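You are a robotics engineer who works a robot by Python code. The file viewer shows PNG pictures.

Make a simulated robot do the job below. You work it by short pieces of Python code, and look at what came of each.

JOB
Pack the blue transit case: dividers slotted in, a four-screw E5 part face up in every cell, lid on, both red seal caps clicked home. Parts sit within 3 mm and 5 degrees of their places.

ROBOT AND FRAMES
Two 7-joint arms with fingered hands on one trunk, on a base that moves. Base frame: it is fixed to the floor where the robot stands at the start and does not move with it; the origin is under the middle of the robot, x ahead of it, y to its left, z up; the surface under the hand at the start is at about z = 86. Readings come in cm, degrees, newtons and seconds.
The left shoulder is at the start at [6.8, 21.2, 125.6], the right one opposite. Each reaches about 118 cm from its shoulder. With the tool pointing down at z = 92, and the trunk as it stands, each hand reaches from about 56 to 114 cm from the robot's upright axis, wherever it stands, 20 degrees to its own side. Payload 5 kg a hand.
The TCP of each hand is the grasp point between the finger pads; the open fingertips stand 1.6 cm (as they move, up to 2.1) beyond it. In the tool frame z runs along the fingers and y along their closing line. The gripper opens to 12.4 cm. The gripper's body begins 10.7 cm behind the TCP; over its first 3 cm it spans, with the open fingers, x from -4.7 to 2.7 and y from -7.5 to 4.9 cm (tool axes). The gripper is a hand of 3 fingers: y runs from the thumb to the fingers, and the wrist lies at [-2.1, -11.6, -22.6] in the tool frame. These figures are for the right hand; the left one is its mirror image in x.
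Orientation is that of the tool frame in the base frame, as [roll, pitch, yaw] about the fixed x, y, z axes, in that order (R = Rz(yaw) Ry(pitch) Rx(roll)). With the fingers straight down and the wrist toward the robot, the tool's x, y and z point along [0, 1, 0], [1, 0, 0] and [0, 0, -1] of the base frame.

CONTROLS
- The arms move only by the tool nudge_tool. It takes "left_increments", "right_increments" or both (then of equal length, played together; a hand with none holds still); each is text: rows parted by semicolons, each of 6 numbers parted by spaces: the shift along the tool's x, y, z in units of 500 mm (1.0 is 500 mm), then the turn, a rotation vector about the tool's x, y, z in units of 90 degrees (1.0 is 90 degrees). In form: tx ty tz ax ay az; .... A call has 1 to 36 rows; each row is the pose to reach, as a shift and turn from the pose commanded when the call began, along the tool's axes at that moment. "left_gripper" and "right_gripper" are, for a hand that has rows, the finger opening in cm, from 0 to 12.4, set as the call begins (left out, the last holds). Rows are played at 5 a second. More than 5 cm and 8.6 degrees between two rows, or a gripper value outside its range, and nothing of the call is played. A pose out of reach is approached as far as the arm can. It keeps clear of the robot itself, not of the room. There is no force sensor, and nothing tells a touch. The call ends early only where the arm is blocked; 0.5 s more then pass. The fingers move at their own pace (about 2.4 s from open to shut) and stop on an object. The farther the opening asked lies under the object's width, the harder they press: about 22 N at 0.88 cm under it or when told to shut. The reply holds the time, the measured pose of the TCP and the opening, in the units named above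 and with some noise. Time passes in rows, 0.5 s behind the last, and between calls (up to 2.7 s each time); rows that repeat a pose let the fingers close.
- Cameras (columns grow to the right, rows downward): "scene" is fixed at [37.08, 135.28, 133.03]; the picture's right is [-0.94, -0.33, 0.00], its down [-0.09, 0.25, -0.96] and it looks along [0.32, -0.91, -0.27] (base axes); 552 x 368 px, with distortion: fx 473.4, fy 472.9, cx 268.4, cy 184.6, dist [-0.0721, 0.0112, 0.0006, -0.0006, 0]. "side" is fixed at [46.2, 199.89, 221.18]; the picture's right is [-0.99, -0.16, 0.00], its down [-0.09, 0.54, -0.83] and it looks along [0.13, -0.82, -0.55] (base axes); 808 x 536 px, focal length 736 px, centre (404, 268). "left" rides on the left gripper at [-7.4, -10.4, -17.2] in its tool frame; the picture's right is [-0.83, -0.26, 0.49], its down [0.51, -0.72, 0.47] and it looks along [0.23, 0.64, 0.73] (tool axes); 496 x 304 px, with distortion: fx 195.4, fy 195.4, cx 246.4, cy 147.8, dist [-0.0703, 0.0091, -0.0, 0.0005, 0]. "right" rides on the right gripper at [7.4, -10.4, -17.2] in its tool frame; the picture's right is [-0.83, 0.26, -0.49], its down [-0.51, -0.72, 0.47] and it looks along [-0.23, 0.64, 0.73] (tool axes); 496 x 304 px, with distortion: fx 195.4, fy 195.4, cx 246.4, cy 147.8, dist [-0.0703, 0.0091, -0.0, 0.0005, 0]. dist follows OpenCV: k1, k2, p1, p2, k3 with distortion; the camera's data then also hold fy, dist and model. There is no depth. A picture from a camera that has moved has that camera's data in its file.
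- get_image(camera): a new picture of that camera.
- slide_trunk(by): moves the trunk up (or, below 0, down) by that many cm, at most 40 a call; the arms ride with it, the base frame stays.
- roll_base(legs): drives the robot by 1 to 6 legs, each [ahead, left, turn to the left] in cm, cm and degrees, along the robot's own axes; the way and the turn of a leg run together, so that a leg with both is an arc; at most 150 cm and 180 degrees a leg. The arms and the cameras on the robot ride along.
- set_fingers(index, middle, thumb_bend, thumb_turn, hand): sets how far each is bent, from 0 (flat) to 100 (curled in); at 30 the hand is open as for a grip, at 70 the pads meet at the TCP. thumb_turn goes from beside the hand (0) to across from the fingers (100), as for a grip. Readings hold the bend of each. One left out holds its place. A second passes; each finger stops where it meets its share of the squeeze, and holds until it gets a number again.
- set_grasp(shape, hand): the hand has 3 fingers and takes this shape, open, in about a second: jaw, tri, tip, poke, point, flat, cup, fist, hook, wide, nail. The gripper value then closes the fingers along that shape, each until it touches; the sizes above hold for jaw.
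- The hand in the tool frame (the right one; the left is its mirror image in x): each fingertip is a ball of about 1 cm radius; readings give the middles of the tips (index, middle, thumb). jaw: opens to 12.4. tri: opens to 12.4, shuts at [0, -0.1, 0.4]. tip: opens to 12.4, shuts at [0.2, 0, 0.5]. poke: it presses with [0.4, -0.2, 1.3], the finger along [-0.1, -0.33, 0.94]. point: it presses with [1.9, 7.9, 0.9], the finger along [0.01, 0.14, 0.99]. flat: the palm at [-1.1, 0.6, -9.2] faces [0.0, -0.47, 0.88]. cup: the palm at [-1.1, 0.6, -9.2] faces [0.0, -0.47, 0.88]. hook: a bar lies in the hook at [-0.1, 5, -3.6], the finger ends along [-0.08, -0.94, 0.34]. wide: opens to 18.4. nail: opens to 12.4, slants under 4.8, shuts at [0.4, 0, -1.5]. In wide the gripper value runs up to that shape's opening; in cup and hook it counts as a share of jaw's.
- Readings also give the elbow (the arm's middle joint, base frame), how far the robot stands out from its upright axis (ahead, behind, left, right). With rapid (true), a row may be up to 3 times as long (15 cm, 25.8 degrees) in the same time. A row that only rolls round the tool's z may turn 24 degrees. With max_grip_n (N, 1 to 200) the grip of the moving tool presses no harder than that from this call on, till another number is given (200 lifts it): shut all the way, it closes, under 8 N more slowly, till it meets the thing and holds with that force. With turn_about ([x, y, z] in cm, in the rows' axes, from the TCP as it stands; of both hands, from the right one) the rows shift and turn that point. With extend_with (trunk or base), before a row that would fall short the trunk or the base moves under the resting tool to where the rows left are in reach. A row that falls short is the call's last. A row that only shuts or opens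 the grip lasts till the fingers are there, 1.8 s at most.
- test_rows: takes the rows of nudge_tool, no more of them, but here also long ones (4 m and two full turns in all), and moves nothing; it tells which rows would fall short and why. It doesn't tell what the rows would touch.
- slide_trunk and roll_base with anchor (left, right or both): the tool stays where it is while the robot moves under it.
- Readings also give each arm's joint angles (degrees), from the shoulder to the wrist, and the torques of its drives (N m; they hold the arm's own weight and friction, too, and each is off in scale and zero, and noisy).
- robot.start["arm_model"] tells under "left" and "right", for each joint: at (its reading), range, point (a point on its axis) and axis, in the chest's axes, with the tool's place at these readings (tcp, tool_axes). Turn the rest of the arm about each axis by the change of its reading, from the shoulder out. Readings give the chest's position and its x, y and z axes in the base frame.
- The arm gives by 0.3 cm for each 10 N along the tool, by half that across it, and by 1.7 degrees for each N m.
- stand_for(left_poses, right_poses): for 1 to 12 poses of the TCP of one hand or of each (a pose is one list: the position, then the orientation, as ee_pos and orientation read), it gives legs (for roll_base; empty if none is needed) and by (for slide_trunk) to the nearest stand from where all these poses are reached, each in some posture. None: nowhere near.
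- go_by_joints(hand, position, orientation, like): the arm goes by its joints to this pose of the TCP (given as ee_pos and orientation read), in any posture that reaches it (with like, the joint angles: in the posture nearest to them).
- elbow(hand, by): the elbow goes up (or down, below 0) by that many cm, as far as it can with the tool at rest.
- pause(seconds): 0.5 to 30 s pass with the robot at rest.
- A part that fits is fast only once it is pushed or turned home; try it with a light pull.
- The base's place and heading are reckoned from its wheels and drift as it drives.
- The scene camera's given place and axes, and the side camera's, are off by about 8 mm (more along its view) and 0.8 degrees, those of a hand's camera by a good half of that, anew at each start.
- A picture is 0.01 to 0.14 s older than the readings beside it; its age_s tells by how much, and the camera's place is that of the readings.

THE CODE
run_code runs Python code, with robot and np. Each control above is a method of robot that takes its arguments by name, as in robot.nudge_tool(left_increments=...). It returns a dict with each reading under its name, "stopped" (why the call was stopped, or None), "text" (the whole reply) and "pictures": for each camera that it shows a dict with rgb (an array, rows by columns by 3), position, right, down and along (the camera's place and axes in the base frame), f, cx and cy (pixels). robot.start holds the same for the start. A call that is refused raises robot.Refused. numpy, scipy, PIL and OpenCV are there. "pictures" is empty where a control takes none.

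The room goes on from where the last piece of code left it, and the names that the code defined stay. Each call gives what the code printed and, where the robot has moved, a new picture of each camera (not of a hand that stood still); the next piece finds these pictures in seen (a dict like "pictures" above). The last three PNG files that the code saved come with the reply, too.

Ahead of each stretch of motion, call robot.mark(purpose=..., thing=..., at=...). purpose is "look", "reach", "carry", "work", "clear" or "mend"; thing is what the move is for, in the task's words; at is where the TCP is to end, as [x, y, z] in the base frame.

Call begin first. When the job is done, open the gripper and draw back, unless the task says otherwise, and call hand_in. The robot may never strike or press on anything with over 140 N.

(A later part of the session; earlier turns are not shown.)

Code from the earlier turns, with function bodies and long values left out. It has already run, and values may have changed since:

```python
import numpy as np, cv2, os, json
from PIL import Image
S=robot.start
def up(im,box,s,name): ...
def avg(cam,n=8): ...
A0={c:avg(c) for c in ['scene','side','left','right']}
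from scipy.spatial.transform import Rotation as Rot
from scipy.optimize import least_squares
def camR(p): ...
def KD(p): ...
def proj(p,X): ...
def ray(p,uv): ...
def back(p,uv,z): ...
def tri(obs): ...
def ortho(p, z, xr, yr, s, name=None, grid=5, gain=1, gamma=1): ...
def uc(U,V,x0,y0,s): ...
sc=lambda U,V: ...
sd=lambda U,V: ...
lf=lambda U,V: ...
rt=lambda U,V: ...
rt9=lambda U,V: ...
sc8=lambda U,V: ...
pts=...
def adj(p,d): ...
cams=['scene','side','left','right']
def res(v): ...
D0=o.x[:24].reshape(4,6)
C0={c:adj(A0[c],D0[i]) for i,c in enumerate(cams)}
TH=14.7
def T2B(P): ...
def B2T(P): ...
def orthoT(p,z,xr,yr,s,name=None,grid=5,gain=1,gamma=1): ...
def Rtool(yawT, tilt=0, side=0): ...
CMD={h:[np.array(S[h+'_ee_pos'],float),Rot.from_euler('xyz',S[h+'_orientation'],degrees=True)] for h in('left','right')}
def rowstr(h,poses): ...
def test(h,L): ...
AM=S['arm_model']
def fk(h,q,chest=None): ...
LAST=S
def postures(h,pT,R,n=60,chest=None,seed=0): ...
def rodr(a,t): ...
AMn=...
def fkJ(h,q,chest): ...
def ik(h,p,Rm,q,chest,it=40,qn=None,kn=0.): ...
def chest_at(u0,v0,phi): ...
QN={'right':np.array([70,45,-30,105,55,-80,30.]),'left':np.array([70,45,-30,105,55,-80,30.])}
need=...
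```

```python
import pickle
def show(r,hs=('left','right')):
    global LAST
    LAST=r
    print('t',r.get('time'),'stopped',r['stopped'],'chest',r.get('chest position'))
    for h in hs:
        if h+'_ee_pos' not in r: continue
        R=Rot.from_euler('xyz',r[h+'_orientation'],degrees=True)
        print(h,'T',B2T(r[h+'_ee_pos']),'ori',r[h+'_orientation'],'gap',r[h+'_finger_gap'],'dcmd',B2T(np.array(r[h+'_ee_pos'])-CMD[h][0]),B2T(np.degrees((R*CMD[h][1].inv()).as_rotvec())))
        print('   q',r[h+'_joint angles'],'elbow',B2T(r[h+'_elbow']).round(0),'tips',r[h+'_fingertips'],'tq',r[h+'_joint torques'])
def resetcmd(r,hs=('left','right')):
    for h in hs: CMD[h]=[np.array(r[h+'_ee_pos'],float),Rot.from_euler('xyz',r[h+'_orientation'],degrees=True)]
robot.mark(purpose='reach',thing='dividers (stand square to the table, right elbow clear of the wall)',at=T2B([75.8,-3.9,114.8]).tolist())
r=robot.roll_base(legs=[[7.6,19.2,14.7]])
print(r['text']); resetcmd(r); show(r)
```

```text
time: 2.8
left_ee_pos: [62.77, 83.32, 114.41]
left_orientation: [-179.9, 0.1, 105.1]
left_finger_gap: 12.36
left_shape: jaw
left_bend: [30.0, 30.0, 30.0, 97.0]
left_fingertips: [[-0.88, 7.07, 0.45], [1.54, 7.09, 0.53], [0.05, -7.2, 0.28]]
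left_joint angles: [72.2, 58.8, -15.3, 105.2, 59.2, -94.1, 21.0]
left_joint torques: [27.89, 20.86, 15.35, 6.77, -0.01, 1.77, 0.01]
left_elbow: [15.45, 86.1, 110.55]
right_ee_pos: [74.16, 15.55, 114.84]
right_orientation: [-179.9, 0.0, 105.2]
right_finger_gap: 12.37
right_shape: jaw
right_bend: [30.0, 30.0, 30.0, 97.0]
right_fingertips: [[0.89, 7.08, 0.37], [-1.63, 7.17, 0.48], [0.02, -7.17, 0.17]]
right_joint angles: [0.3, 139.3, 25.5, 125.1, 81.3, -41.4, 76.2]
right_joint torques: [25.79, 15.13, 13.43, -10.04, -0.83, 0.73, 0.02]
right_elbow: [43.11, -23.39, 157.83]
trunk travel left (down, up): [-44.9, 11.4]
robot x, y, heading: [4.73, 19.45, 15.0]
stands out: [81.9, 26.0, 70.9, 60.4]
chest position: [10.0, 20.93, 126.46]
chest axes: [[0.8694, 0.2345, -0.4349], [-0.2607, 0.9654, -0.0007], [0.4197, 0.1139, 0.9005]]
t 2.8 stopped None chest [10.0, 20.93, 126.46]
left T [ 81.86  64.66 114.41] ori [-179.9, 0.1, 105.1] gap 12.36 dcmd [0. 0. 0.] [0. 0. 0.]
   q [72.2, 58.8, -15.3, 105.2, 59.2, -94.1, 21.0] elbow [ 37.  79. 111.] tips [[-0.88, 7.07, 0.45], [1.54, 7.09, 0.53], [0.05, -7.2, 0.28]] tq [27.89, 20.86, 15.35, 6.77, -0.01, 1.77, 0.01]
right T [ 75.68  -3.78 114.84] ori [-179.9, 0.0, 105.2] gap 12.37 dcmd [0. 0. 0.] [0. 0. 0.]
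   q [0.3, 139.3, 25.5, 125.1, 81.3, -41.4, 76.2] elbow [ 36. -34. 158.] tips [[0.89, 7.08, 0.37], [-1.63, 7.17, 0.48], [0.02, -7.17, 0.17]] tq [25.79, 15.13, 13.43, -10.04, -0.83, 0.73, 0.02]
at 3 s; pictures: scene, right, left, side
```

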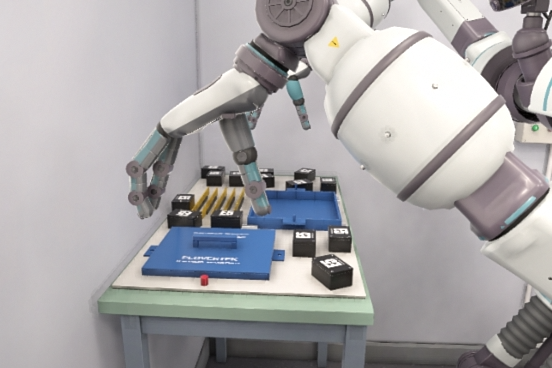

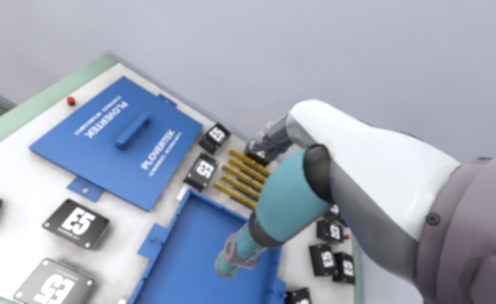

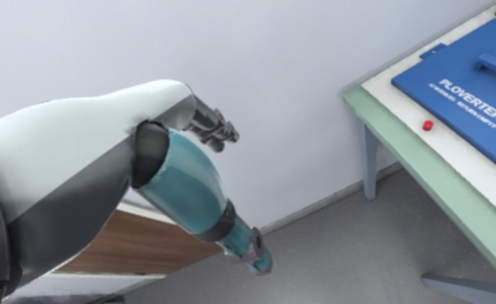

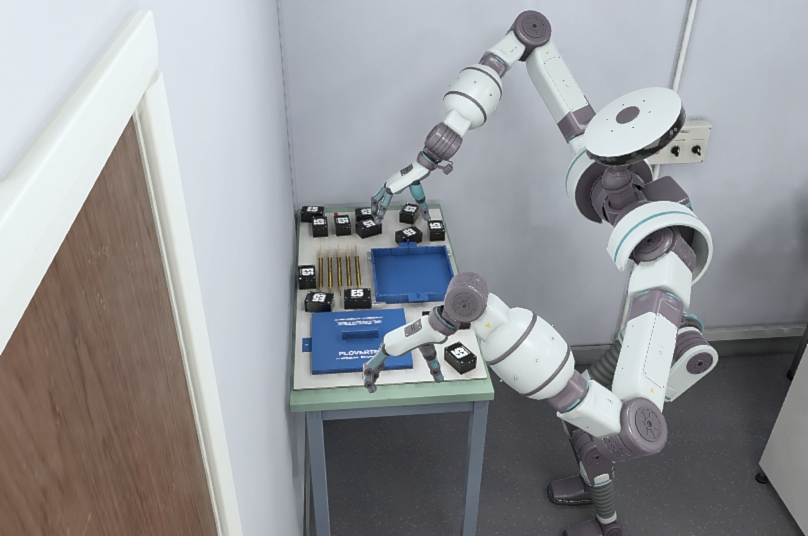

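```python
LOG={}
def snap(tag,cs=('left','right','scene','side'),n=5):
    d={c:avg(c,n) for c in cs}
    for c in cs: d[c]['read']={k:v for k,v in LAST.items() if k not in('pictures','text')}; d[c]['cam']=c; d[c]['cmd']={h:(CMD[h][0].copy(),CMD[h][1].as_matrix()) for h in CMD}
    LOG[tag]=d; pickle.dump(d,open('log_%s.pk'%tag,'wb')); return d
for c in cams: A0[c]['read']={k:v for k,v in S.items() if k not in('pictures','text')}; A0[c]['cam']=c
LOG['start']=A0
d=snap('stand')
for h in('left','right'):
    for tag in('start','stand'):
        p=LOG[tag][h]; rd=p['read']; R=Rot.from_euler('xyz',rd[h+'_orientation'],degrees=True)
        print(h,tag,R.inv().apply(p['position']-rd[h+'_ee_pos']),(camR(p)@R.as_matrix()).round(4).tolist())
def chest(r=None):
    r=r or LAST; return np.array(r['chest position']),Rot.from_matrix(np.array(r['chest axes'])).as_matrix()
ch=chest()
q0=np.array(LAST['right_joint angles'])
for qn in ([80,60,-50,100,45,-65,40.],[90,60,-70,100,50,-55,45.]):
    q1,e,P=ik('right',T2B([85,-18.4,104]),Rtool(0).as_matrix(),qn,ch,60,np.array(qn),.3); print(q1,e)
    for s in np.linspace(0,1,9):
        p,R,P,_=fkJ('right',q0+(q1-q0)*s,ch); print('  ',B2T(p).round(0),B2T(R[:,2]),'elbow',B2T(P[3]).round(0))
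print(Rot.from_matrix(ch[1]).inv().as_euler('xyz',degrees=True))
up(d['right']['rgb'],(0,40,400,304),3.6,'a.png')
up(d['side']['rgb'],(285,195,475,325),8,'b.png')
```

```text
left start [ -7.31 -10.31 -17.1 ] [[-0.8307, -0.262, 0.4912], [0.5068, -0.7211, 0.4725], [0.2304, 0.6414, 0.7318]]
left stand [ -7.31 -10.33 -17.13] [[-0.8294, -0.2606, 0.4941], [0.5076, -0.721, 0.4717], [0.2333, 0.642, 0.7303]]
right start [  7.33 -10.34 -17.12] [[-0.8292, 0.2635, -0.493], [-0.5088, -0.7209, 0.4706], [-0.2314, 0.641, 0.7318]]
right stand [  7.4 -10.3 -17. ] [[-0.8301, 0.2592, -0.4938], [-0.5063, -0.7214, 0.4725], [-0.2337, 0.6422, 0.73]]
[ 83.46  63.87 -48.22 109.54  57.58 -76.8   39.2 ] 2.864289338439558e-14
   [ 76.  -4. 115.] [ 0. -0. -1.] elbow [ 36. -33. 158.]
   [ 77. -16. 119.] [ 0.09 -0.03 -1.  ] elbow [ 29. -39. 155.]
   [ 76. -26. 120.] [ 0.13 -0.04 -0.99] elbow [ 23. -44. 150.]
   [ 75. -33. 118.] [ 0.14 -0.02 -0.99] elbow [ 19. -48. 143.]
   [ 74. -37. 114.] [ 0.12  0.02 -0.99] elbow [ 18. -50. 135.]
   [ 75. -37. 110.] [ 0.09  0.06 -0.99] elbow [ 20. -51. 128.]
   [ 78. -33. 106.] [ 0.05  0.08 -1.  ] elbow [ 24. -51. 121.]
   [ 81. -26. 104.] [ 0.02  0.07 -1.  ] elbow [ 31. -49. 117.]
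   [ 85. -18. 104.] [-0.  0. -1.] elbow [ 38. -45. 115.]
[ 97.47  67.58 -66.38 109.54  61.13 -70.48  43.09] 9.137884154312972e-14
   [ 76.  -4. 115.] [ 0. -0. -1.] elbow [ 36. -33. 158.]
   [ 77. -17. 119.] [ 0.09 -0.03 -1.  ] elbow [ 28. -39. 156.]
   [ 75. -28. 120.] [ 0.13 -0.02 -0.99] elbow [ 21. -44. 151.]
   [ 73. -35. 118.] [ 0.15  0.01 -0.99] elbow [ 17. -48. 144.]
   [ 73. -38. 114.] [ 0.13  0.07 -0.99] elbow [ 16. -50. 136.]
   [ 74. -37. 109.] [ 0.1   0.12 -0.99] elbow [ 19. -51. 129.]
   [ 77. -33. 105.] [ 0.06  0.13 -0.99] elbow [ 24. -51. 123.]
   [ 81. -26. 104.] [ 0.02  0.1  -0.99] elbow [ 30. -49. 120.]
   [ 85. -18. 104.] [-0.  0. -1.] elbow [ 38. -46. 120.]
[-0.04 25.78 15.09]
at 3 s; pictures: a.png, b.png
```

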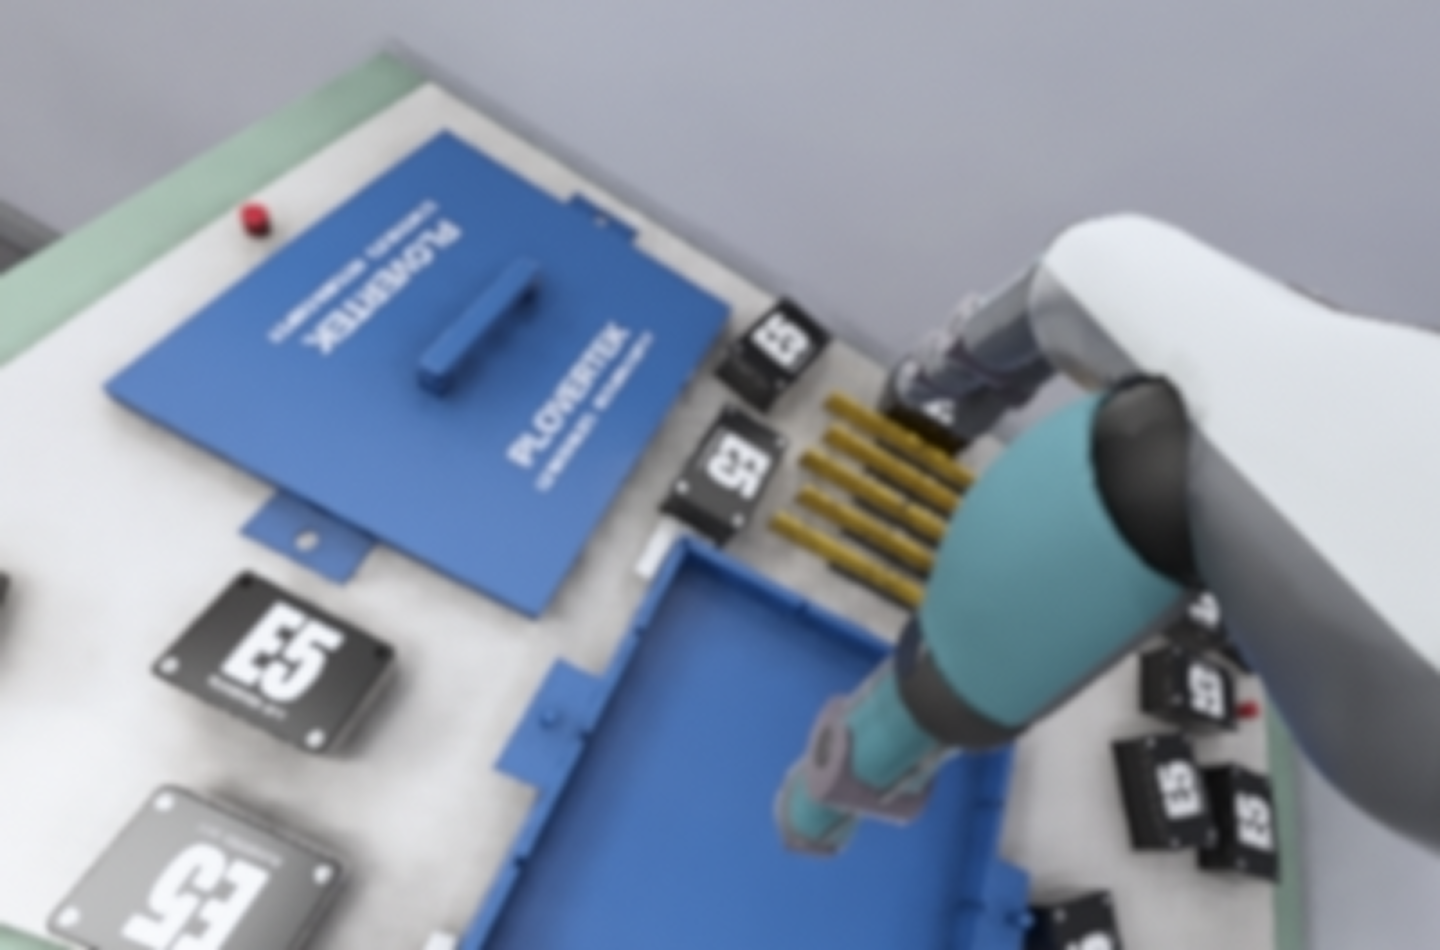

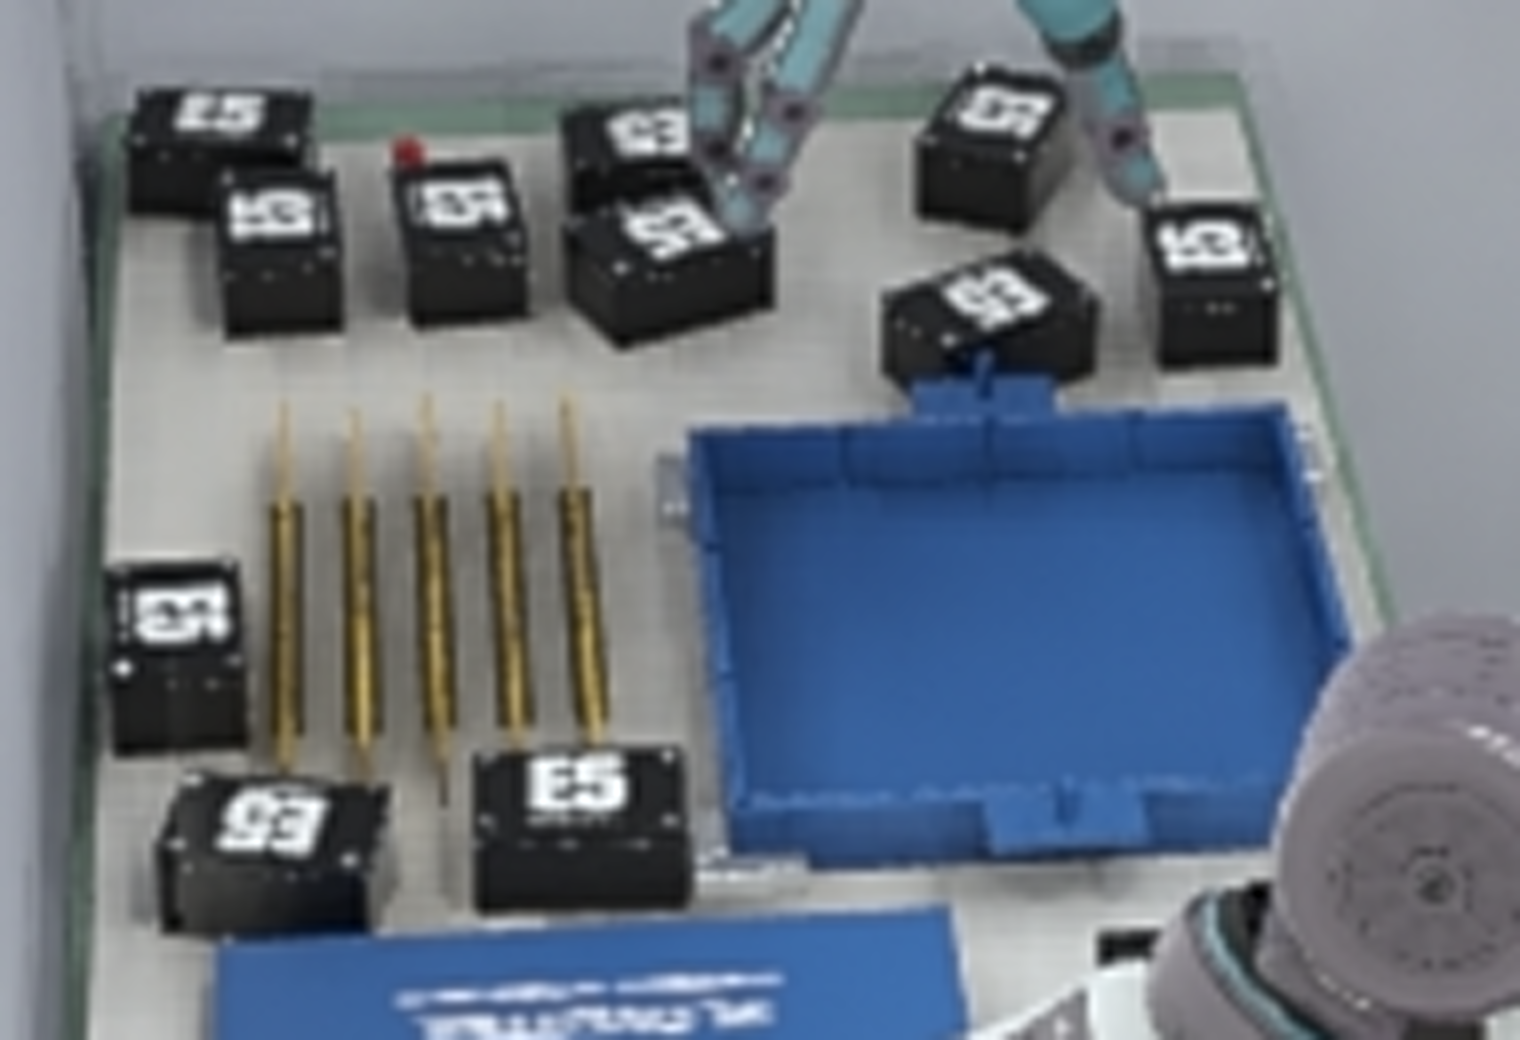

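```python
qn=np.array([70,70,-45,115,55,-72,45.])
pT=[72,-26,106]
q1,e,P=ik('right',T2B(pT),Rtool(0).as_matrix(),qn,ch,60,qn,.3); print(q1,e,B2T(P[3]))
for s in np.linspace(0,1,7):
    p,R,P,_=fkJ('right',q0+(q1-q0)*s,ch); print('  ',B2T(p).round(0),B2T(R[:,2]),'elbow',B2T(P[3]).round(0))
robot.mark(purpose='reach',thing='first divider',at=T2B([88.7,-18.4,90]).tolist())
r=robot.go_by_joints(hand='right',position=T2B(pT).tolist(),orientation=Rtool(0).as_euler('xyz',degrees=True).tolist(),like=q1.tolist())
CMD['right']=[T2B(pT),Rtool(0)]
show(r); d=snap('w1')
up(d['right']['rgb'],(0,20,400,304),3.6,'a.png')
```

```text
[ 72.27  86.85 -41.2  123.34  68.37 -66.02  39.8 ] 5.4527211113149676e-14 [ 22.76 -51.05 124.16]
   [ 76.  -4. 115.] [ 0. -0. -1.] elbow [ 36. -33. 158.]
   [ 75. -16. 118.] [ 0.07 -0.05 -1.  ] elbow [ 28. -39. 156.]
   [ 73. -26. 119.] [ 0.09 -0.06 -0.99] elbow [ 21. -44. 151.]
   [ 71. -31. 117.] [ 0.08 -0.04 -1.  ] elbow [ 17. -48. 144.]
   [ 70. -33. 113.] [ 0.06 -0.01 -1.  ] elbow [ 16. -50. 137.]
   [ 70. -31. 109.] [ 0.03  0.01 -1.  ] elbow [ 18. -51. 130.]
   [ 72. -26. 106.] [-0.  0. -1.] elbow [ 23. -51. 124.]
t 7.4 stopped None chest [9.85, 20.87, 126.5]
left T [ 81.81  64.56 114.45] ori [-179.9, 0.1, 105.1] gap 12.36 dcmd [-0.05 -0.1   0.04] [0. 0. 0.]
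   q [72.3, 58.8, -15.3, 105.3, 59.2, -94.2, 21.0] elbow [ 37.  79. 111.] tips [[-0.88, 7.07, 0.45], [1.54, 7.09, 0.53], [0.05, -7.2, 0.28]] tq [27.55, 19.43, 15.63, 6.84, -0.13, 1.84, 0.16]
right T [ 71.84 -26.09 105.88] ori [-180.0, 0.1, 104.9] gap 12.37 dcmd [-0.16 -0.09 -0.12] [-0.1 -0.   0.2]
   q [69.8, 86.4, -38.4, 123.2, 68.2, -66.5, 39.6] elbow [ 23. -51. 124.] tips [[0.89, 7.08, 0.37], [-1.63, 7.17, 0.48], [0.02, -7.17, 0.17]] tq [17.54, 25.01, 19.25, -0.15, -0.63, 1.56, 0.0]
at 7 s; pictures: scene, right, side, a.png
```

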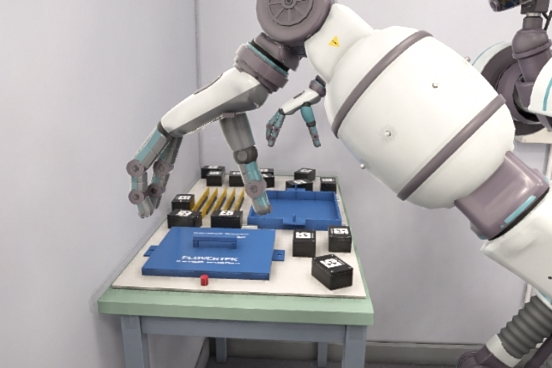

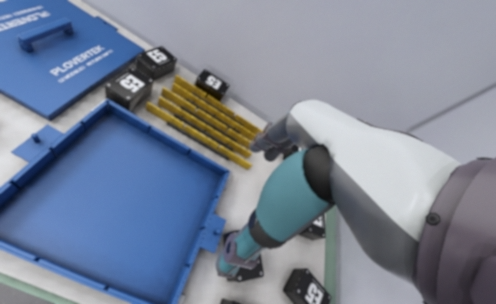

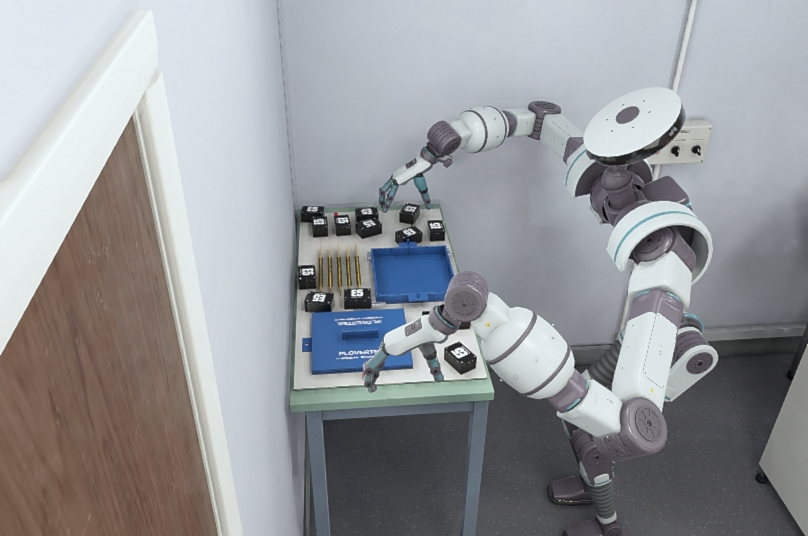

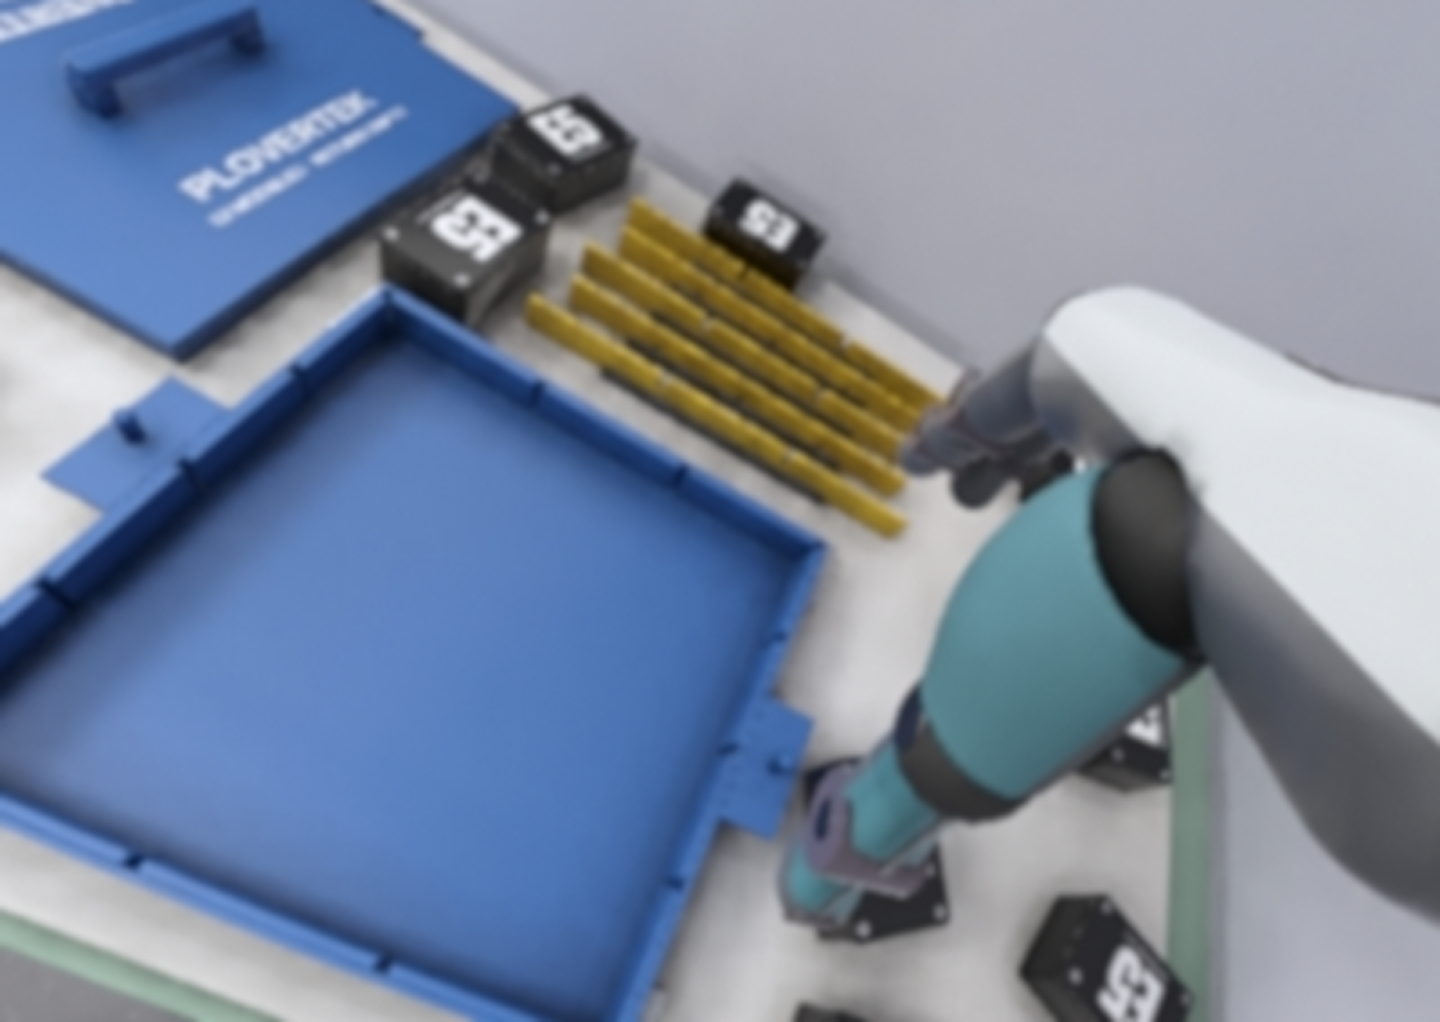

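```python
lib=r'''
import numpy as np, cv2
from scipy.spatial.transform import Rotation as Rot
from scipy.ndimage import map_coordinates
RZT=Rot.from_euler('z',TH,degrees=True).as_matrix()
def rv(a): return cv2.Rodrigues(np.radians(np.asarray(a,float)))[0]
def rz(a):
    c,s=np.cos(np.radians(a)),np.sin(np.radians(a)); return np.array([[c,-s,0],[s,c,0],[0,0,1.]])
# everything below is in the table frame T
def pose6(x):  # u v z yaw rx ry
    return np.array(x[:3]),rz(x[3])@rv([x[4],x[5],0])
def toolpose(tag,h,P):
    d=next(iter(LOG[tag].values())); k='tp:%s:%s'%(tag,h)
    if k not in TPC:
        rd=d['read']; p=np.array(rd[h+'_ee_pos']); R=Rot.from_euler('xyz',rd[h+'_orientation'],degrees=True).as_matrix()
        if h in LOG[tag]:
            c=LOG[tag][h]; R2=camR(c).T@HE[h][1]; p2=c['position']-R2@HE[h][0]
            R=Rot.from_matrix([R,R2]).mean().as_matrix(); p=(p+p2)/2
        TPC[k]=(RZT.T@p,RZT.T@R)
    p,R=TPC[k]
    if k in P: p=p+P[k][:3]; R=rv(P[k][3:])@R
    if tag=='start':
        o=P['odo']; Ro=rz(o[2]); p=Ro@p+[o[0],o[1],0]; R=Ro@R
    return p,R
def view(tag,c,P):
    q=LOG[tag][c]; d=P['cam:'+c]; o=dict(q)
    if c in HE:
        p,R=toolpose(tag,c,P); Rc=HE[c][1]@R.T; pos=p+R@HE[c][0]
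    else: Rc=camR(q)@RZT; pos=RZT.T@q['position']
    o['position']=pos+d[:3]@Rc; o['R']=rv(d[3:6])@Rc; o['right'],o['down'],o['along']=o['R']
    return o
def pj(p,X):
    X=np.asarray(X,float); c=(X-p['position'])@p['R'].T
    x=c[...,0]/c[...,2]; y=c[...,1]/c[...,2]; d=p.get('dist',(0,0,0,0,0)); r2=x*x+y*y; k=1+d[0]*r2+d[1]*r2*r2
    return np.stack([p['f']*(x*k+2*d[2]*x*y+d[3]*(r2+2*x*x))+p['cx'],p.get('fy',p['f'])*(y*k+d[2]*(r2+2*y*y)+2*d[3]*x*y)+p['cy']],-1)
def localboxes(o,P):
    if o=='case':
        a,b,w,H,fl,tw,tl,pu,pv,pp,ph=P['casedim']  # origin: centre, rim height
        return [((-a,-b,-H),(-a+w,b,0)),((a-w,-b,-H),(a,b,0)),((-a,-b,-H),(a,-b+w,0)),((-a,b-w,-H),(a,b,0)),((-a,-b,-H),(a,b,-fl)),((-tw,b,-.4),(tw,b+tl,0)),((-tw,-b-tl,-.4),(tw,-b,0))]
    if o=='lid':
        a,b,H,tw,tl,tz,hp,hl,hw,hh=P['liddim'] # origin: centre of the top face; x short side
        return [((-a,-b,-H),(a,b,0)),((-tw,b,-H),(tw,b+tl,-tz)),((-tw,-b-tl,-H),(tw,-b,-tz)),((-hw,-hl,hh-1.0),(hw,hl,hh))]
    if o[0]=='d':
        L1,L2,H,t=P['divdim']; L=L1 if o in('d1','d3','d5') else L2
        return [((-t/2,-L,-H),(t/2,L,0))]
    if o[0]=='P':
        a,b,H=P['partdim']; return [((-a,-b,-H),(a,b,0))]
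    if o=='mat': return [((-P['matdim'][0],-P['matdim'][1],-.3),(P['matdim'][0],P['matdim'][1],0))]
def objpose(o,tag,P):
    k=STATE.get(tag,{}).get(o,o)
    if k is None: return None
    p,R=pose6(P[k])
    if '@' in k:   # held: pose is given in a frame riding on the tool (table axes when the tool is at Rtool(0))
        tp,tR=toolpose(tag,{'L':'left','R':'right'}[k.split('@')[1][0]],P); G=tR@G0.T; return tp+G@p,G@R
    return p,R
G0=np.array([[0,1,0],[1,0,0],[0,0,-1.]])
EDG=[(i,j) for i in range(8) for j in range(i+1,8) if bin(i^j).count('1')==1]
def corners(lo,hi): return np.array([[(hi if i>>k&1 else lo)[k] for k in range(3)] for i in range(8)],float)
def world(tag,P,objs=None):
    W={}
    for o in objs or OBJS:
        ps=objpose(o,tag,P)
        if ps is not None: W[o]=(ps[0],ps[1],localboxes(o,P))
    return W
def cast(W,org,dirs):
    best=np.full(len(dirs),1e9); ids=np.full(len(dirs),-1)
    for n,(o,(p,R,bs)) in enumerate(W.items()):
        oo=(org-p)@R; dd=dirs@R; dd=np.where(np.abs(dd)<1e-9,1e-9,dd)
        for lo,hi in bs:
            t1=(np.array(lo)-oo)/dd; t2=(np.array(hi)-oo)/dd; tn=np.minimum(t1,t2); tf=np.maximum(t1,t2).min(1); ax=tn.argmax(1); tn=tn.max(1)
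            m=(tn<tf)&(tn>0)&(tn<best); best[m]=tn[m]; ids[m]=n*3+ax[m]
    return best,ids
def samples(tag,c,P,objs,step=3,clean=2.0):
    v=view(tag,c,P); W=world(tag,P); Hh,Ww=v['rgb'].shape[:2]; out=[]; nm=list(W)
    mask=handmask(tag,c,P)
    for o in objs:
        if o not in W: continue
        p,R,bs=W[o]
        for bi,(lo,hi) in enumerate(bs):
            Cn=corners(lo,hi)@R.T+p
            for i,j in EDG:
                if not useedge(o,bi,i,j,tag): continue
                cc=(Cn[[i,j]]-v['position'])@v['R'].T
                if cc[:,2].max()<2: continue
                n=int(min(80,np.linalg.norm(Cn[i]-Cn[j])*v['f']/max(np.linalg.norm(cc,axis=1).mean(),10)/step))
                if n<1: continue
                for t in (np.arange(n)+.5)/n: out.append((o,bi,i,j,t,Cn[i]*(1-t)+Cn[j]*t,Cn[j]-Cn[i]))
    if not out: return v,[],None,None
    X=np.array([s[5] for s in out]); D=np.array([s[6] for s in out]); D/=np.linalg.norm(D,axis=1)[:,None]
    cc=(X-v['position'])@v['R'].T; ok=(cc[:,2]>2)&(np.hypot(cc[:,0],cc[:,1])<1.9*cc[:,2])
    uv=pj(v,X); T=pj(v,X+.05*D)-uv; T/=np.linalg.norm(T,axis=1)[:,None]+1e-12; N=np.c_[-T[:,1],T[:,0]]
    ok&=(uv[:,0]>4)&(uv[:,0]<Ww-5)&(uv[:,1]>4)&(uv[:,1]<Hh-5)
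    ok[ok]&=mask[uv[ok,1].round().astype(int),uv[ok,0].round().astype(int)]==0
    dist=np.linalg.norm(X-v['position'],axis=1); b,_=cast(W,v['position'],(X-v['position'])/dist[:,None]); ok&=b>dist-.05
    idx=np.where(ok)[0]
    if len(idx)==0: return v,[],None,None
    I={k:cast(W,v['position'],ray(v,uv[idx]+k[0]*N[idx]+k[1]*T[idx]))[1] for k in[(-.2,0),(.2,0),(-clean,-1.5),(clean,-1.5),(-clean,1.5),(clean,1.5)]}
    a,b=I[(-.2,0)],I[(.2,0)]; sil=(a//3)!=(b//3); g=(a!=b)
    for s in(-1.5,1.5):
        a2,b2=I[(-clean,s)],I[(clean,s)]
        g&=np.where(sil,(a2//3==a//3)&(b2//3==b//3),(a2==a)&(b2==b))
    ca=np.array([nm[k//3][0] if k>=0 else '-' for k in a]); cb=np.array([nm[k//3][0] if k>=0 else '-' for k in b])
    oc=np.array([out[k][0][0] for k in idx])
    g&=np.where(sil,ca!=cb,oc=='c')
    own=np.array([nm.index(out[k][0]) for k in idx]); sgn=np.where(a//3==own,1,-1)
    return v,[out[k][:5]+(bool(s),) for k,s in zip(idx[g],sil[g])],uv[idx[g]],N[idx[g]]*sgn[g][:,None]
def chan(im,o):
    r,g,b=im[...,0],im[...,1],im[...,2]
    if o=='d': return ((r+g)/2-b)
    if o in'cl': return (b-r)
    if o=='P': return -im.max(-1)
    if o=='m': return r
    return (r+g+b)/3
def measure(tag,c,P,objs,rng=2.,step=3,clean=2.,thr=5):
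    v,sm,uv,N=samples(tag,c,P,objs,step,clean)
    if not sm: return None
    im=v['f32']; s=np.arange(-rng-1,rng+1.01,.25); T=np.c_[N[:,1],-N[:,0]]; keep=[]; pos=[]; wt=[]; cache={}
    for k,q in enumerate(sm):
        key=q[0][0] if q[5] else 'y'
        if key not in cache: cache[key]=cv2.GaussianBlur(chan(im,key).astype(np.float32),(0,0),.6)
        pts=uv[k]+s[:,None,None]*N[k]+np.array([-1,0,1])[None,:,None]*T[k]
        pr=map_coordinates(cache[key],[pts[...,1],pts[...,0]],order=1).mean(1)
        g=-(pr[6:]-pr[:-6])/1.5; ss=s[3:-3]
        if not q[5]: g=np.abs(g)
        i=g.argmax()
        if i<=1 or i>=len(g)-2 or g[i]<thr: continue
        co=np.polyfit(ss[i-2:i+3],g[i-2:i+3],2)
        if co[0]>=0: continue
        x=np.clip(-co[1]/2/co[0],ss[i]-.4,ss[i]+.4)
        keep.append(k); pos.append(uv[k]+x*N[k])
    if not keep: return None
    sm=[sm[k] for k in keep]; M=dict(tag=tag,c=c,uv=np.array(pos),N=N[keep],sm=sm,groups={})
    for k,q in enumerate(sm): M['groups'].setdefault((q[0],q[1]),[]).append((k,q[2],q[3],q[4]))
    for g in M['groups']:
        a=np.array(M['groups'][g]); w=np.zeros((len(a),8)); w[np.arange(len(a)),a[:,1].astype(int)]=1-a[:,3]; w[np.arange(len(a)),a[:,2].astype(int)]=a[:,3]
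        M['groups'][g]=(a[:,0].astype(int),w)
    M['bi']=np.array([{'d':0,'c':1,'l':1,'P':2,'m':3}[q[0][0]] if q[5] else 4 for q in sm]); M['objs']=sorted({q[0] for q in sm})
    return M
def eres(M,P):
    v=view(M['tag'],M['c'],P); W=world(M['tag'],P,M['objs']); X=np.zeros((len(M['uv']),3))
    for (o,bi),(k,w) in M['groups'].items():
        p,R,bs=W[o]; X[k]=w@(corners(*bs[bi])@R.T+p)
    return ((M['uv']-pj(v,X))*M['N']).sum(1)-np.r_[P['bias:'+M['c']],0][M['bi']]
def solve(P,free,blocks,iters=6,verbose=False,prior=None):
    # free: name -> sigmas (0 = fixed); blocks: list of (function(P)->residual/sigma, set of parameter names)
    P={k:np.array(v,float) for k,v in P.items()}; prior=prior or {}
    ix=[(k,i) for k in free for i,s in enumerate(free[k]) if s>0]; sg=np.array([free[k][i] for k,i in ix]); x0=np.array([prior.get(k,PRI.get(k,P[k]))[i] for k,i in ix])
    for it in range(iters):
        H=np.diag(1/sg**2); g=-(np.array([P[k][i] for k,i in ix])-x0)/sg**2; cost=0
        for f,dep in blocks:
            r=f(P); w=1/(1+(r/1.5)**2); cols=[n for n,(k,i) in enumerate(ix) if k in dep]; J=np.zeros((len(r),len(cols))); cost+=np.log1p((r/1.5)**2).sum()
            for m,n in enumerate(cols):
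                k,i=ix[n]; P[k][i]+=1e-3; J[:,m]=(f(P)-r)/1e-3; P[k][i]-=1e-3
            H[np.ix_(cols,cols)]+=J.T@(J*w[:,None]); g[cols]-=J.T@(w*r)
        dx=np.linalg.solve(H,g)
        for (k,i),d in zip(ix,dx): P[k][i]+=d
        if verbose: print(it,round(cost,1),np.abs(dx).max().round(3))
        if np.abs(dx).max()<2e-3: break
    sd=np.sqrt(np.diag(np.linalg.inv(H))); SD={}
    for (k,i),s in zip(ix,sd): SD.setdefault(k,np.zeros(len(P[k])))[i]=s
    return P,SD
DIMK={'c':'casedim','l':'liddim','d':'divdim','P':'partdim','m':'matdim'}
def deps(tag,c,objs):
    D={'cam:'+c,'bias:'+c,'tp:%s:%s'%(tag,c)}
    if tag=='start': D.add('odo')
    for o in objs:
        k=STATE.get(tag,{}).get(o,o); D|={k,DIMK.get(o[0],o)}
        if k and '@' in k: D.add('tp:%s:%s'%(tag,{'L':'left','R':'right'}[k.split('@')[1][0]]))
    return D
def eblock(M,sig=.35): return (lambda P:eres(M,P)/sig, deps(M['tag'],M['c'],M['objs']))
def feat(o,P):
    if o=='case':
        a,b,w,H,fl,tw,tl,pu,pv,pp,ph=P['casedim']; F={'postL':(0,pp,ph),'postR':(0,-pp,ph)}
        for s,n in((1,'+'),(-1,'-')):
            for t,m in((1,'+'),(-1,'-')): F['case'+n+m]=(s*a,t*b,0); F['tab'+n+m]=(s*tw,t*(b+tl),0)
        return F
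    if o=='lid':
        a,b,H,tw,tl,tz,hp,hl,hw,hh=P['liddim']
        return {'lid++':(a,-b,0),'lid+-':(-a,-b,0),'lid-+':(a,b,0),'lid--':(-a,b,0),'hole+':(0,-hp,-tz),'hole-':(0,hp,-tz)}
    if o[0]=='d':
        L=P['divdim'][0 if o in('d1','d3','d5') else 1]; return {o+'L':(0,L,0),o+'R':(0,-L,0)}
    if o=='mat': a,b=P['matdim']; return {'mat++':(a,b,0),'mat-+':(-a,b,0)}
def fpos(n,tag,P):
    if n[:3]=='cap': return P[n][:3]
    o=owner(n); p,R=objpose(o,tag,P); return p+R@np.array(feat(o,P)[n])
def owner(n): return n if n[:3]=='cap' else 'case' if n[:3] in('cas','tab','pos') else 'lid' if n[:3] in('lid','hol') else 'mat' if n[:3]=='mat' else n[:2]
def pblock(tag,c,obs,sig=.6):
    def f(P):
        v=view(tag,c,P); return ((pj(v,np.array([fpos(n,tag,P) for n in obs]))-np.array(list(obs.values())))/sig).ravel()
    return f,deps(tag,c,{owner(n) for n in obs})|{n for n in obs if n[:3]=='cap'}
def overlay(tag,c,P,box,s,name,objs=None,M=None,gamma=1,extra=None,col=(255,0,0)):
    v=view(tag,c,P); W=world(tag,P); x0,y0,x1,y1=box
    im=cv2.resize(np.clip(255*(v['f32']/255)**gamma,0,255).astype(np.uint8)[y0:y1,x0:x1],None,fx=s,fy=s,interpolation=cv2.INTER_CUBIC)
    f=lambda uv:(((uv-[x0,y0]+.5)*s-.5)*16).round().astype(int)
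    X=[]
    for o in (OBJS if objs is None else objs):
        if o not in W: continue
        p,R,bs=W[o]
        for lo,hi in bs:
            Cn=corners(lo,hi)@R.T+p
            for i,j in EDG:
                t=np.linspace(0,1,max(3,int(np.linalg.norm(Cn[i]-Cn[j])*v['f']/max(15,np.linalg.norm(p-v['position']))*s/7)))[:,None]; X.append(Cn[i]*(1-t)+Cn[j]*t)
    if X:
        X=np.vstack(X); dist=np.linalg.norm(X-v['position'],axis=1); b,_=cast(W,v['position'],(X-v['position'])/dist[:,None]); cc=(X-v['position'])@v['R'].T
        for q in f(pj(v,X[(b>dist-.05)&(cc[:,2]>2)&(np.hypot(cc[:,0],cc[:,1])<1.9*cc[:,2])])): cv2.circle(im,tuple(map(int,q)),14,col,-1,cv2.LINE_AA,4)
    if M is not None:
        for q in f(M['uv']): cv2.circle(im,tuple(map(int,q)),30,(0,255,0),-1,cv2.LINE_AA,4)
    if extra is not None:
        for q in f(pj(v,np.array(extra))): cv2.circle(im,tuple(map(int,q)),26,(255,0,255),-1,cv2.LINE_AA,4)
    if name: Image.fromarray(im).save(name)
    return im
'''
open('lib.py','w').write(lib); exec(lib)
TPC={}
Rh=np.array([[-0.830,0.2615,-0.4925],[-0.5073,-0.7211,0.4717],[-0.2318,0.6415,0.7312]]); Rh=Rot.from_matrix(Rh).as_matrix()
Rl=Rh*np.array([[1,-1,-1],[-1,1,1],[-1,1,1]])
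HE={'right':(np.array([7.36,-10.34,-17.12]),Rh),'left':(np.array([-7.36,-10.34,-17.12]),Rl)}
STATE={}
OBJS=['mat','case','lid']+['d%d'%i for i in range(1,6)]+['P%d'%i for i in range(1,15)]
P={'odo':np.zeros(3),'casedim':[12.65,13.6,.8,3.1,2.8,3,3,6.05,8.55,15.3,2],'liddim':[12.65,13.7,1.8,3,3,1.3,15.35,5,.8,2.8],'divdim':[13.25,12.3,2.7,.2],'partdim':[2.7,4.0,4.2],'matdim':[25.9,46],
 'mat':[82.4,-10.5,86.8,0,0,0],'case':[71.2,-13.6,89.9,0,0,0],'lid':[89.75,17.8,88.6,90,0,0],'capL':[89.2,33.3,88.8],'capR':[94.8,-54.3,88.9]}
for i in range(5): P['d%d'%(i+1)]=[88.7+3.02*i,-18.45,89.55,0,0,0]
for i,(u,v,a) in enumerate([(63.5,29.7,32),(68.6,14.2,0),(60.1,10.8,0),(89.7,-.7,90),(101.2,.7,80),(105,-13.7,0),(60.2,-38.9,0),(70,-35.4,-65),(67.8,-51.5,-22),(83.5,-42.5,-65),(83.9,-51,90),(92.6,-45.2,0),(100.7,-45.1,0),(103.2,-54.5,85)]): P['P%d'%(i+1)]=[u,v,91,a,0,0]
for i,c in enumerate(cams): P['cam:'+c]=D0[i].copy(); P['bias:'+c]=np.zeros(4)
P={k:np.array(v,float) for k,v in P.items()}
PRI={k:np.zeros_like(P[k]) for k in P if k[:4] in('cam:','bias','odo')}
def addtp(tag):
    for h in('left','right'): P['tp:%s:%s'%(tag,h)]=np.zeros(6); PRI['tp:%s:%s'%(tag,h)]=np.zeros(6)
for t in LOG: addtp(t)
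PO={}
for n in pts:
    for c,uv in pts[n]: PO.setdefault(('start',c),{})[n]=uv
f=lambda d,*a:{k:uc(*v,*a) for k,v in d.items()}
PO['w1','right']=f({'case++':(388,286),'case+-':(831,543),'lid--':(180,343),'lid+-':(525,110),'postL':(122,417),'postR':(785,765),'tab++':(172,377),'tab-+':(41,475),'tab+-':(815,717),'tab--':(772,840),'d1L':(531,293),'d1R':(907,524),'d2L':(575,275),'d2R':(905,483),'d3L':(586,243),'d4L':(624,226),'d5L':(633,198)},0,20,3.6)
PO['stand','right']=f({'lid++':(444,129),'lid+-':(731,307),'lid--':(538,612),'lid-+':(104,386),'hole-':(307,541),'hole+':(600,219),'capL':(254,214),'mat++':(431,83),'case++':(683,537),'capR':(1249,708),'postL':(547,714),'postR':(1022,916),'tab++':(558,659),'tab-+':(497,768),'d1L':(772,513),'d2L':(800,488),'d3L':(803,450),'d4L':(826,427),'d5L':(828,394)},0,40,3.6)
PO['stand','left']={'lid++':(391,78),'capL':(428,124),'mat++':(361,84),'hole+':(434,51)}
PO['stand','side']=f({'case++':(728,800),'case+-':(690,431),'case--':(1284,404),'postR':(984,355),'postL':(1066,790),'tab+-':(912,378),'tab--':(1052,373),'capR':(408,145)},285,195,8)
def FREE():
    F={'odo':[.5,.5,.5],'casedim':[.3,.3,0,0,0,.3,.3,0,0,.3,.3],'liddim':[.3,.3,0,0,0,.3,.3,0,0,0],'divdim':[.3,.3,0,0],'matdim':[1,0],'mat':[1,1,1,1,0,0],'case':[1,1,1,1,0,0],'lid':[1,1,1,1,0,0],'capL':[1,1,1],'capR':[1,1,1]}
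    for i in range(5): F['d%d'%(i+1)]=[1,1,1,1,0,0]
    for c in cams: F['cam:'+c]=[.5,.5,.9,.5,.5,.5] if c not in HE else [.3,.3,.45,.35,.35,.35]
    for k in P:
        if k[:3]=='tp:': F[k]=[.04]*3+[.08]*3
    return F
P,SD=solve(P,FREE(),[pblock(t,c,o) for (t,c),o in PO.items()],10,True)
for k in P:
    if k in SD and k[:3]!='tp:': print(k,P[k],SD[k])
overlay('w1','right',P,(0,20,400,304),3.6,'a.png')
overlay('stand','side',P,(285,195,495,400),6,'b.png')
```

```text
0 94.3 0.521
1 43.3 0.103
2 38.6 0.029
3 37.6 0.019
4 37.3 0.011
5 37.2 0.006
6 37.2 0.003
7 37.2 0.002
odo [-0.03  0.05  0.  ] [0.12 0.22 0.14]
casedim [12.69 13.62  0.8   3.1   2.8   2.98  2.91  6.05  8.55 15.49  1.56] [0.05 0.06 0.   0.   0.   0.04 0.07 0.   0.   0.07 0.09]
liddim [12.68 13.72  1.8   3.    3.    1.3  15.38  5.    0.8   2.8 ] [0.05 0.05 0.   0.   0.   0.09 0.06 0.   0.   0.  ]
divdim [13.36 12.39  2.7   0.2 ] [0.06 0.06 0.   0.  ]
matdim [25.97 46.  ] [0.11 0.  ]
mat [ 81.97 -10.51  86.53  -0.3    0.     0.  ] [0.28 0.23 0.23 0.31 0.   0.  ]
case [ 71.04 -13.54  89.84  -0.12   0.     0.  ] [0.21 0.2  0.21 0.14 0.   0.  ]
lid [89.64 17.78 88.31 90.17  0.    0.  ] [0.2  0.19 0.21 0.16 0.   0.  ]
capL [89.07 33.31 88.43] [0.21 0.2  0.22]
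capR [ 94.76 -54.46  88.6 ] [0.29 0.36 0.31]
d1 [ 88.61 -18.39  89.27  -0.47   0.     0.  ] [0.22 0.21 0.23 0.26 0.   0.  ]
d2 [ 91.63 -18.46  89.24  -0.33   0.     0.  ] [0.23 0.21 0.23 0.3  0.   0.  ]
d3 [ 94.6  -18.52  89.15  -0.05   0.     0.  ] [0.23 0.22 0.23 0.31 0.   0.  ]
d4 [ 97.58 -18.46  89.15  -0.1    0.     0.  ] [0.24 0.22 0.24 0.35 0.   0.  ]
d5 [100.63 -18.48  89.11  -0.07   0.     0.  ] [0.24 0.22 0.24 0.35 0.   0.  ]
cam:scene [ 0.02  0.14  0.3  -0.18 -0.95  0.13] [0.31 0.28 0.39 0.11 0.14 0.15]
cam:side [ 0.23 -0.23 -0.44  0.34 -0.44  0.47] [0.41 0.4  0.59 0.1  0.11 0.17]
cam:left [ 0.46  0.02  0.57  0.55 -0.08 -0.15] [0.22 0.21 0.23 0.21 0.2  0.16]
cam:right [ 0.1  -0.62 -0.99 -0.39  0.02  0.22] [0.21 0.21 0.22 0.16 0.17 0.13]
at 7 s; pictures: a.png, b.png
```

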